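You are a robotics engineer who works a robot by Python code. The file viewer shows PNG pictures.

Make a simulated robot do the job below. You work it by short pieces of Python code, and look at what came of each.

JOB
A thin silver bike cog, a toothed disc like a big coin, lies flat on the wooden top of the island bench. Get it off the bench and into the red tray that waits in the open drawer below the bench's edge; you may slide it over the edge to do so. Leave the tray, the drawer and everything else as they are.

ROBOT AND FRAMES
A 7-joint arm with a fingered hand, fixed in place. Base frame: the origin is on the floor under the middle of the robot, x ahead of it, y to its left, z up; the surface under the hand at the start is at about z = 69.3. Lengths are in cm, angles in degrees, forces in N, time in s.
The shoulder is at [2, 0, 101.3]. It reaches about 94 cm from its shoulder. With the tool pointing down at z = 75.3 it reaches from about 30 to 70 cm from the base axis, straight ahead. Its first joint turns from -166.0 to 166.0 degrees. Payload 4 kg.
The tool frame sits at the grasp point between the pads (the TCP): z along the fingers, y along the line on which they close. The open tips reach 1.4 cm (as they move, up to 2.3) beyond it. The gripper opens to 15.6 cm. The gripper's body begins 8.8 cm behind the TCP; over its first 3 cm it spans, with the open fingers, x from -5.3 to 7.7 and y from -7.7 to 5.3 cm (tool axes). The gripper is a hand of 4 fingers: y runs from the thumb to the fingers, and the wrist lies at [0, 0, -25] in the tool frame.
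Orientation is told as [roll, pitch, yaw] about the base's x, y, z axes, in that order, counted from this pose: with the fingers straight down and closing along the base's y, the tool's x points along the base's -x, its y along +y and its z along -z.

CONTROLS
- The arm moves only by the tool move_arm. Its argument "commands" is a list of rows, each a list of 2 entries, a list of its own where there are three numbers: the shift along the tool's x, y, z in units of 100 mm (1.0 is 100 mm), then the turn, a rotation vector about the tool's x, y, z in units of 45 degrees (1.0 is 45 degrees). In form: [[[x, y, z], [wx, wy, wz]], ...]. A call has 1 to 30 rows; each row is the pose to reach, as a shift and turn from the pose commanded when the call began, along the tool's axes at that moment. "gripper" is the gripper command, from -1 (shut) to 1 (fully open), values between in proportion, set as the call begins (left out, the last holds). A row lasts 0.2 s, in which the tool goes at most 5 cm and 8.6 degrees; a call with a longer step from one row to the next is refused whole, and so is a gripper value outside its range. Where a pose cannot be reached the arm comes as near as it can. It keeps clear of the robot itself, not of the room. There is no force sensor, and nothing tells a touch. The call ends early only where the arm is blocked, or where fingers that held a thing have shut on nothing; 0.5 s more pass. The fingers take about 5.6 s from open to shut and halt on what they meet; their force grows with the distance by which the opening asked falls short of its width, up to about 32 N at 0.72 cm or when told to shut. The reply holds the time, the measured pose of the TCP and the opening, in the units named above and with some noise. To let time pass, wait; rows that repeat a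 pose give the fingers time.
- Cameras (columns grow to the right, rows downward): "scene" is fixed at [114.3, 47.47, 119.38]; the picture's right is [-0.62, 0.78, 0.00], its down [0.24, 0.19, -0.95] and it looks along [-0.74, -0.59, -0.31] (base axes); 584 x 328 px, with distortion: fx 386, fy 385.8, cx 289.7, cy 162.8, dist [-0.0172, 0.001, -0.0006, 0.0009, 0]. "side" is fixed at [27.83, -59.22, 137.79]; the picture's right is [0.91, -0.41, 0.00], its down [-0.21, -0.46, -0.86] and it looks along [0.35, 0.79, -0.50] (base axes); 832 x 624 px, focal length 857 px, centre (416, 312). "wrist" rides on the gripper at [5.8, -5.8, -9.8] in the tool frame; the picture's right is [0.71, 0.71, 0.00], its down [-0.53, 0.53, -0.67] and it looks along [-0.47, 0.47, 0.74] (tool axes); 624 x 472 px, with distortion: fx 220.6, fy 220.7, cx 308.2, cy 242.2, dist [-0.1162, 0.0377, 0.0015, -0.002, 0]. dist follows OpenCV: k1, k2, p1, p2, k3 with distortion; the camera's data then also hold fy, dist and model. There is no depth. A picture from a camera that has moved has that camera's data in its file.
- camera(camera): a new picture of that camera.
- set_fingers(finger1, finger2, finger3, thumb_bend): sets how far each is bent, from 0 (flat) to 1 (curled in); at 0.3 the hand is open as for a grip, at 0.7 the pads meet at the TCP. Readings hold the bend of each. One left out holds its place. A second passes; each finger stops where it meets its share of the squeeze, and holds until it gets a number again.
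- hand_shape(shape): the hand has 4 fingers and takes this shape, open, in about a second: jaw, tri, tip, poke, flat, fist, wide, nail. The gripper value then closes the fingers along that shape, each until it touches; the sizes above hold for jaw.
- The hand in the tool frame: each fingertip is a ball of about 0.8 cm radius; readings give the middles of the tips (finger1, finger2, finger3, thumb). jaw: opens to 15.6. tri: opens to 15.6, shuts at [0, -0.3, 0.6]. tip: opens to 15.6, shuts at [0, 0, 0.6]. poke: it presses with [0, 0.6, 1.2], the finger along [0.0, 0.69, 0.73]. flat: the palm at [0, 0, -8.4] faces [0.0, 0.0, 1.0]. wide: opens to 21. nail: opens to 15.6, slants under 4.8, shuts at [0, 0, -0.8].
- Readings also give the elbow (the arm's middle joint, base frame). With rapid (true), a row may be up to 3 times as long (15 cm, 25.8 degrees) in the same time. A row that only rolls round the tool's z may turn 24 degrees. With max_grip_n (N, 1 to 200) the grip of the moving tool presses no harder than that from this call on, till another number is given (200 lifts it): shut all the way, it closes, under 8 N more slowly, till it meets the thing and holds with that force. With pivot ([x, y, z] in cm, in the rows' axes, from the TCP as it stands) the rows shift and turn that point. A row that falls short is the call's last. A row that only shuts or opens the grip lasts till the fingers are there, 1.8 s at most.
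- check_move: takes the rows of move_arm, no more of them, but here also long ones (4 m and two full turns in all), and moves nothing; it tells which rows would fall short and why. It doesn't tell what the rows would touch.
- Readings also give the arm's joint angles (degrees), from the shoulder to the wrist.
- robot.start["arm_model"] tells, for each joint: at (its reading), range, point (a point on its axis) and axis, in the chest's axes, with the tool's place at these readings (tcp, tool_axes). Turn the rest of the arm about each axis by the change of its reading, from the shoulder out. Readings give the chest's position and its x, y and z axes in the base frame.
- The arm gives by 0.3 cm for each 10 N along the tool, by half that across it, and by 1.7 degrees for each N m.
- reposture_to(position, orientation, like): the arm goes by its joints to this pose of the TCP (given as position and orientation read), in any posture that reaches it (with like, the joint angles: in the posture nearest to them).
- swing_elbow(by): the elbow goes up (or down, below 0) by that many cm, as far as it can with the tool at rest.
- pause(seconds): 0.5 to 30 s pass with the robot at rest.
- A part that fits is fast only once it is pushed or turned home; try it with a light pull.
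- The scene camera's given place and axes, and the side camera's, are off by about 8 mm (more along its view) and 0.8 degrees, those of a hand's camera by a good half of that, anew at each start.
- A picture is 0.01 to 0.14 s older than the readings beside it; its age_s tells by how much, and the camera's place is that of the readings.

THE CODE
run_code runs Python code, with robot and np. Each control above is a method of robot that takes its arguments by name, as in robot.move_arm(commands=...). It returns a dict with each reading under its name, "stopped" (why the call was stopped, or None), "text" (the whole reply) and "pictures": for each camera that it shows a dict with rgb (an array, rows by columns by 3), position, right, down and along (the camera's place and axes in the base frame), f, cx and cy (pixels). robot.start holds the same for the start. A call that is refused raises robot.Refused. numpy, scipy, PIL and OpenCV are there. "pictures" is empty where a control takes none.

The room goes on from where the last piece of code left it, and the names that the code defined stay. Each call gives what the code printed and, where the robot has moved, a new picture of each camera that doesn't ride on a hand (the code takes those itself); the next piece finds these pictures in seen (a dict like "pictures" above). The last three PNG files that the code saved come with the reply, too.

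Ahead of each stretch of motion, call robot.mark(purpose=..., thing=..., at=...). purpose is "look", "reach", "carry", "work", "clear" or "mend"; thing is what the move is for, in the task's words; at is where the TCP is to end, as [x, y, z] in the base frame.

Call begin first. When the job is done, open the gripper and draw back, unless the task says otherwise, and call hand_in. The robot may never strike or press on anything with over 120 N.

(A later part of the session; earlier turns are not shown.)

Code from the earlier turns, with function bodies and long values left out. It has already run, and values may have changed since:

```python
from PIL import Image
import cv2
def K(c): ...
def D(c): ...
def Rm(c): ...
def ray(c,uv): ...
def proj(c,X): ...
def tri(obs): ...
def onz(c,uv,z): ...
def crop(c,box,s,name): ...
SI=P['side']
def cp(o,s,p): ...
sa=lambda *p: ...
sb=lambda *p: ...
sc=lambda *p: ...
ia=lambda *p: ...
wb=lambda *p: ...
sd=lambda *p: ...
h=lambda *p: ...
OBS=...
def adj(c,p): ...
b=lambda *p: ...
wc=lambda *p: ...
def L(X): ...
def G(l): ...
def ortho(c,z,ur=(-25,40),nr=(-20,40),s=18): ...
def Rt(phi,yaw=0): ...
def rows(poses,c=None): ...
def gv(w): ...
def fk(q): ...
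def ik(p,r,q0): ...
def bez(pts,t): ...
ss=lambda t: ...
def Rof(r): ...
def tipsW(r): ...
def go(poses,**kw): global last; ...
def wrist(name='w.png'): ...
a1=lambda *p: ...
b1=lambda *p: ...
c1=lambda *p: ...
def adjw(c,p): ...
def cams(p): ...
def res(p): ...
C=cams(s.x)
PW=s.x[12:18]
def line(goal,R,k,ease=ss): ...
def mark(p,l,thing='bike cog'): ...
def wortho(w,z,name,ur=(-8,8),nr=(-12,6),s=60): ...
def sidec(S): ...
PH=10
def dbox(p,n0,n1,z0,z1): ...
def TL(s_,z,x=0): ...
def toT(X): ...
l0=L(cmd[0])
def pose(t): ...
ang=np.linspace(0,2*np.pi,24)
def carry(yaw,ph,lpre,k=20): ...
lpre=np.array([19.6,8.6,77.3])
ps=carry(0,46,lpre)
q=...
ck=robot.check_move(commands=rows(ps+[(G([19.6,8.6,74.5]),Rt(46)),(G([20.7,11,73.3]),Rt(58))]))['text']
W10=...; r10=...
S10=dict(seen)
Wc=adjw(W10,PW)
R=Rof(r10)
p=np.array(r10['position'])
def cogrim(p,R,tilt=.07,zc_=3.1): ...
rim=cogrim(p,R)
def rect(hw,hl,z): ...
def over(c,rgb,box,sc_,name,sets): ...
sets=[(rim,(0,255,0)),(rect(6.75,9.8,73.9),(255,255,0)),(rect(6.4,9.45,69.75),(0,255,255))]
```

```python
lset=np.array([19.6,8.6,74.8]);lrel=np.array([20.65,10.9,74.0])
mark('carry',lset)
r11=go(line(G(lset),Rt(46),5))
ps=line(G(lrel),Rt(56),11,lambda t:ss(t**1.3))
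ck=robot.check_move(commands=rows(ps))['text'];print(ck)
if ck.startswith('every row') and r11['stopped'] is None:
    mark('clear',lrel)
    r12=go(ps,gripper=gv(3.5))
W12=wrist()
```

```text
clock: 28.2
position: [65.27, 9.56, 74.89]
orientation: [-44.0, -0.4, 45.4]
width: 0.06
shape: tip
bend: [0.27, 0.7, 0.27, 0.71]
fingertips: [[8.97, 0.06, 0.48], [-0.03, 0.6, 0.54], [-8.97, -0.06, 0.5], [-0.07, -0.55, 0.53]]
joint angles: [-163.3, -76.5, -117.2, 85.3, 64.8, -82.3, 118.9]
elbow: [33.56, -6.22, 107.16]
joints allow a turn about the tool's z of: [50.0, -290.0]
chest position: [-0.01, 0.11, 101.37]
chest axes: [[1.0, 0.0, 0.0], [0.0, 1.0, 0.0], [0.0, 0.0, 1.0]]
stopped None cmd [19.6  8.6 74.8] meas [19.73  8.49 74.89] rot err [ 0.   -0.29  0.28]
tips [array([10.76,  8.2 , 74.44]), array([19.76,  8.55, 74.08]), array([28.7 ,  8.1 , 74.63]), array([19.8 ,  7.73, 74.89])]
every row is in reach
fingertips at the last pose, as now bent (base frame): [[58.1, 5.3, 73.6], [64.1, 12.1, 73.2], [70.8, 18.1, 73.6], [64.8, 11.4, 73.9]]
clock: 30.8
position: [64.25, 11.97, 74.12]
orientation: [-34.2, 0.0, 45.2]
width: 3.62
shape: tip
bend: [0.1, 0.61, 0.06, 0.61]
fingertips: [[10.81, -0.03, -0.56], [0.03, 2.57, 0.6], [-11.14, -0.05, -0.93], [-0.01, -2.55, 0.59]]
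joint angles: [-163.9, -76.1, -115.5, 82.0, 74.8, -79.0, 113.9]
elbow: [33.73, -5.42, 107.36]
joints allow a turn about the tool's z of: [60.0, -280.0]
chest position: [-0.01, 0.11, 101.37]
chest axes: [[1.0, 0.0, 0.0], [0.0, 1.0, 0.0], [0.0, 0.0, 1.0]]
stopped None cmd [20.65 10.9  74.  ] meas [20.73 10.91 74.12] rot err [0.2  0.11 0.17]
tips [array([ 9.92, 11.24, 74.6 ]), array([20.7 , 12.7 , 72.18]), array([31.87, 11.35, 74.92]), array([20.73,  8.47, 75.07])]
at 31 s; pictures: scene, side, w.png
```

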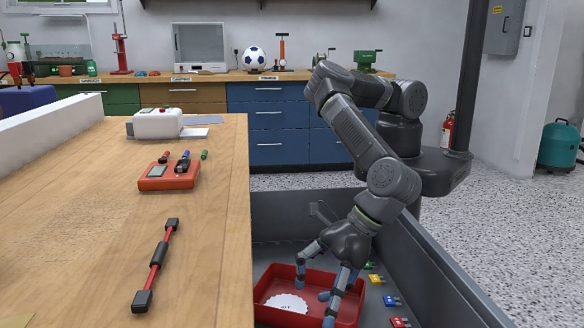

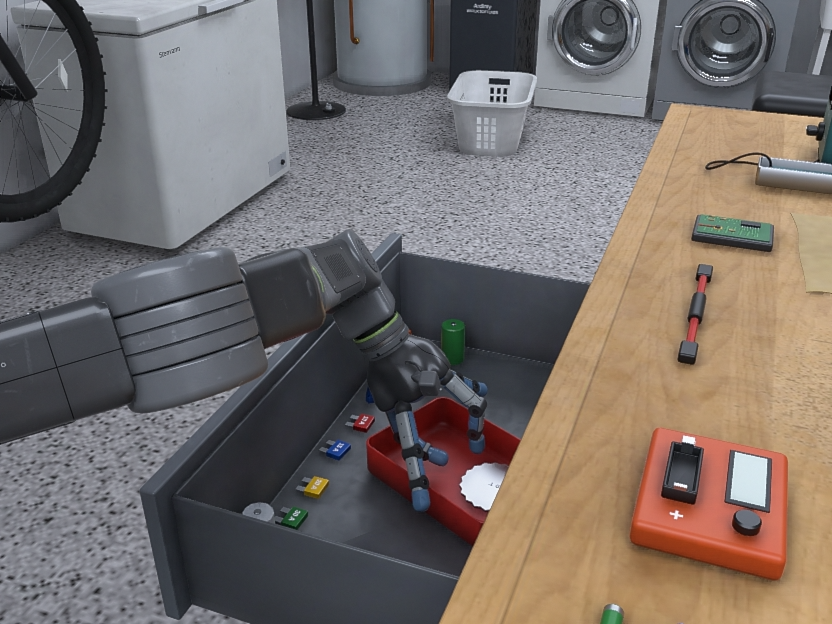

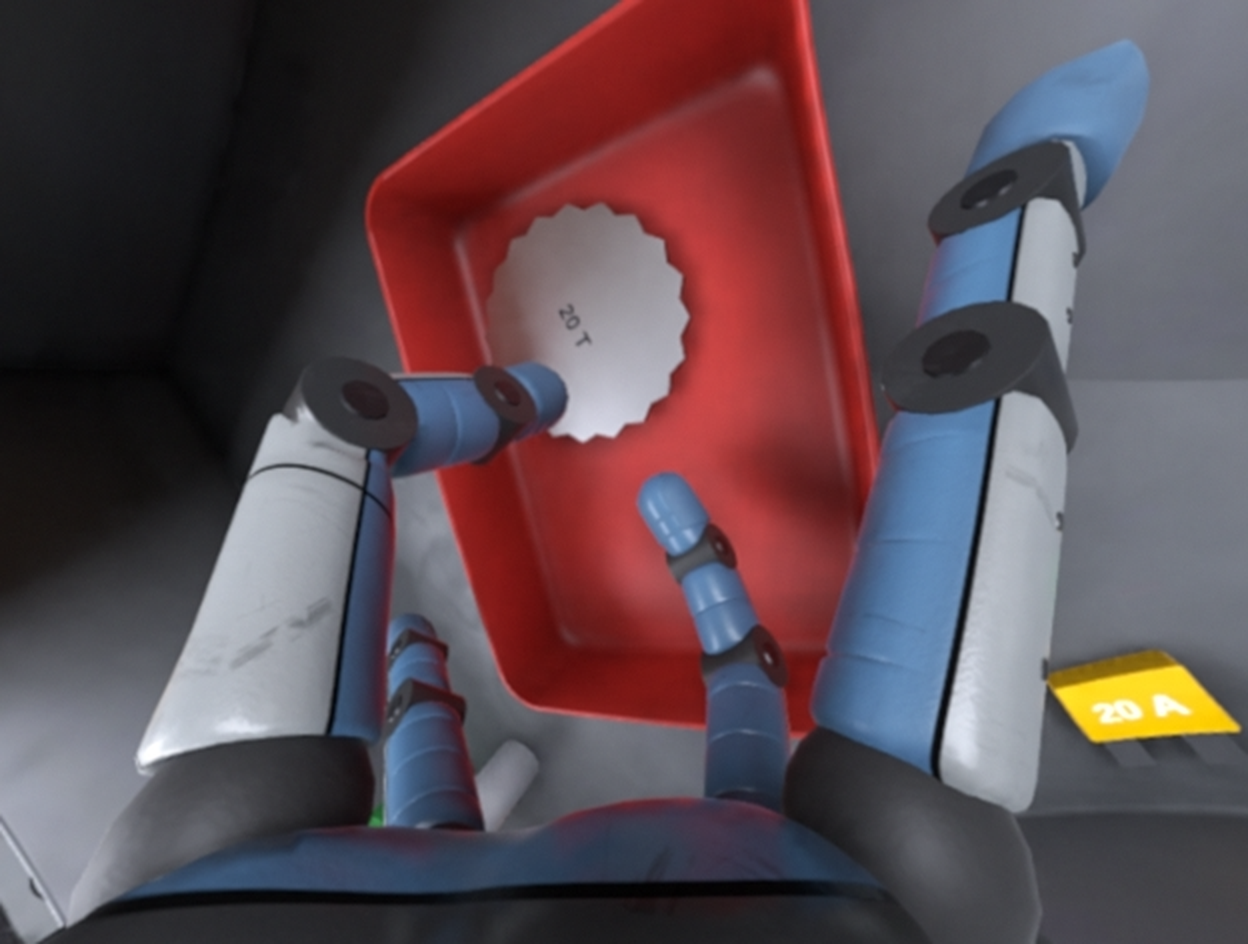

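```python
lup=[17,13,104]
ps=line(G(lup),Rt(70),14,lambda t:ss(t**.8))
ck=robot.check_move(commands=rows(ps))['text'];print(ck)
if ck.startswith('every row'):
    mark('clear',lup)
    r13=go(ps,gripper=1)
W13=wrist()
c=robot.camera(camera='side')['pictures']['side']
Image.fromarray(np.abs(c['rgb'].astype(int)-SI['rgb']).clip(0,85).astype(np.uint8)*3).save('diff.png')
```

```text
every row is in reach
fingertips at the last pose, as now bent (base frame): [[52.5, 3.2, 104.5], [58.6, 12.3, 102.6], [67.8, 18.9, 104.9], [62.0, 9.0, 104.3]]
clock: 34.0
position: [60.26, 10.55, 103.91]
orientation: [-20.1, -0.2, 45.5]
width: 15.5
shape: tip
bend: [0.1, 0.3, 0.06, 0.3]
fingertips: [[10.81, -0.03, -0.56], [-0.04, 8.62, 0.59], [-11.14, -0.05, -0.93], [0.08, -8.64, 0.56]]
joint angles: [-155.2, -56.2, -90.8, 71.0, 102.0, -100.1, 89.7]
elbow: [28.31, -8.22, 119.3]
joints allow a turn about the tool's z of: [80.0, -260.0]
chest position: [-0.01, 0.11, 101.37]
chest axes: [[1.0, 0.0, 0.0], [0.0, 1.0, 0.0], [0.0, 0.0, 1.0]]
stopped None cmd [ 17.  13. 104.] meas [ 16.92  12.76 103.91] rot err [ 0.1  -0.22 -0.02]
tips [array([  6.1 ,  12.9 , 104.41]), array([ 16.95,  20.65, 100.39]), array([ 28.05,  13.05, 104.84]), array([ 16.84,   4.45, 106.35])]
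at 34 s; pictures: scene, side, w.png, diff.png
```

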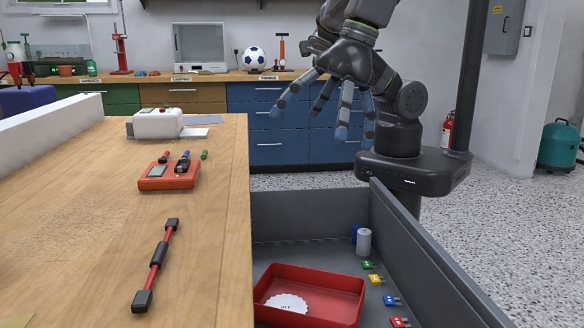

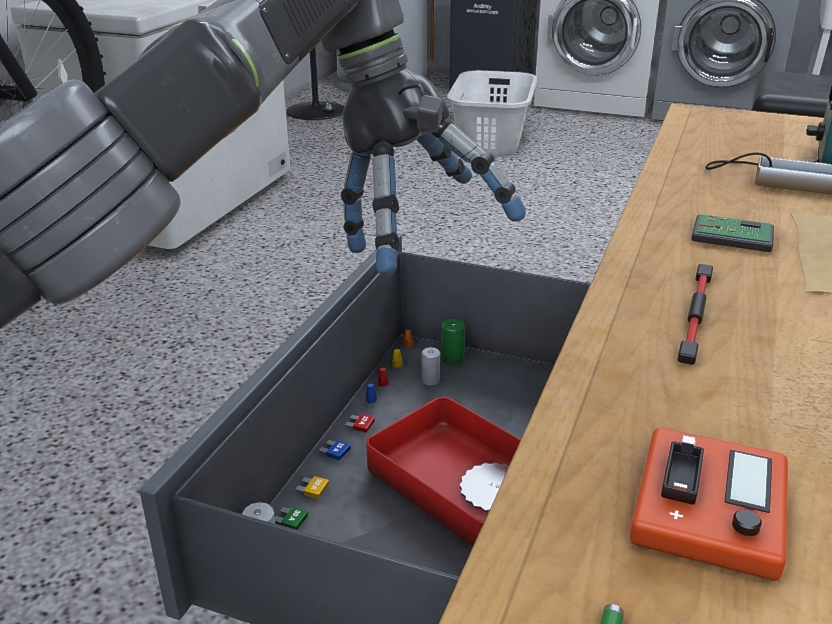

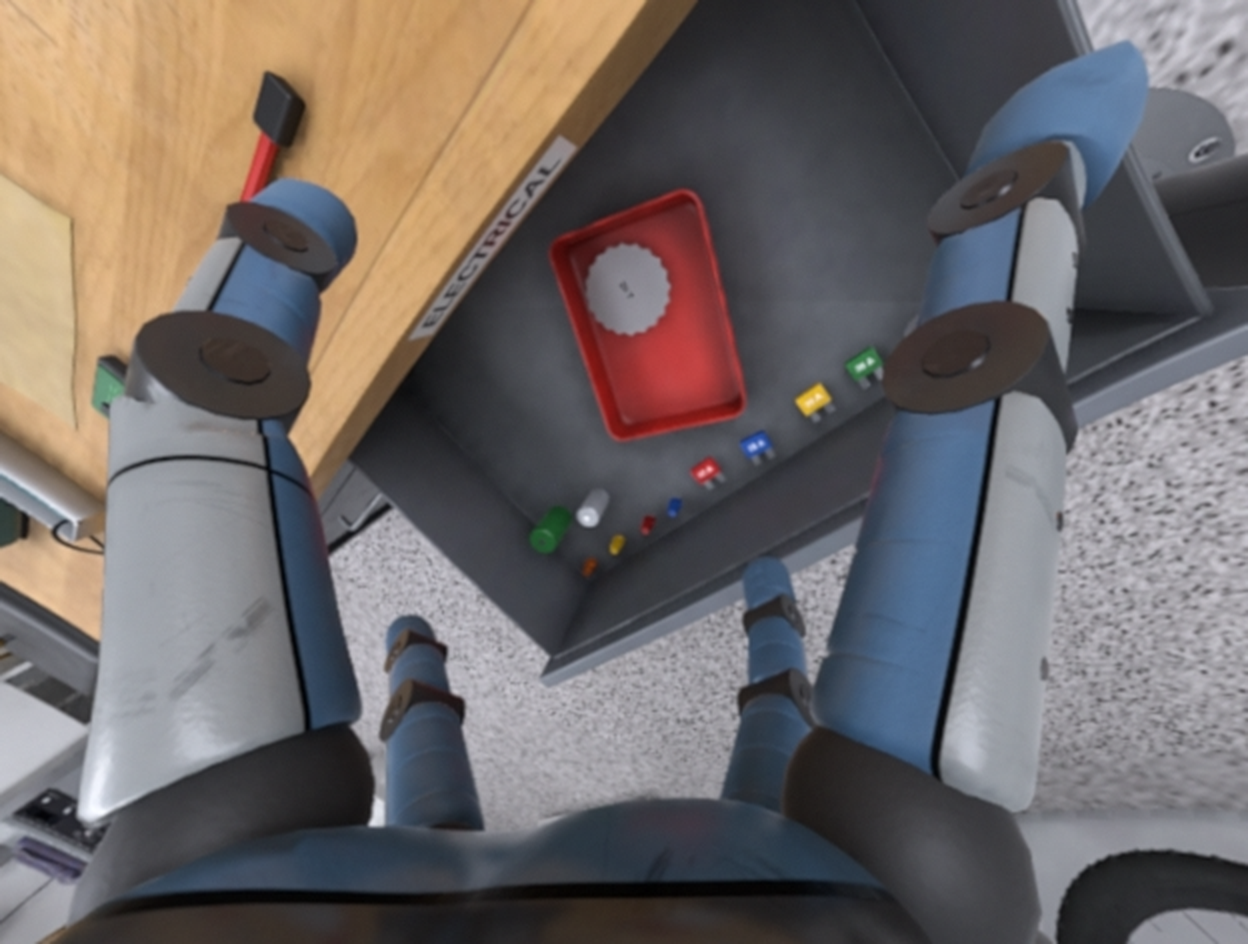

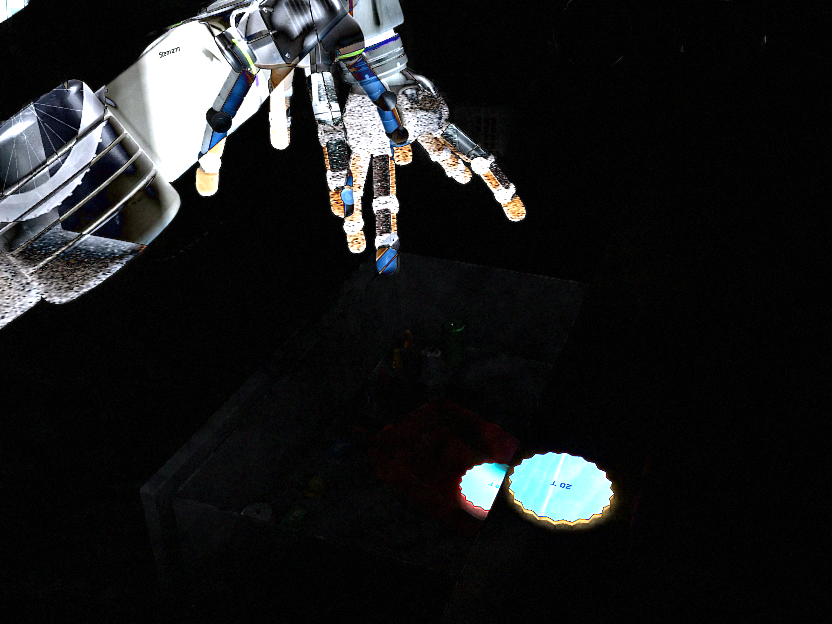

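Request:
hand_in()

```text
Handed in.
```

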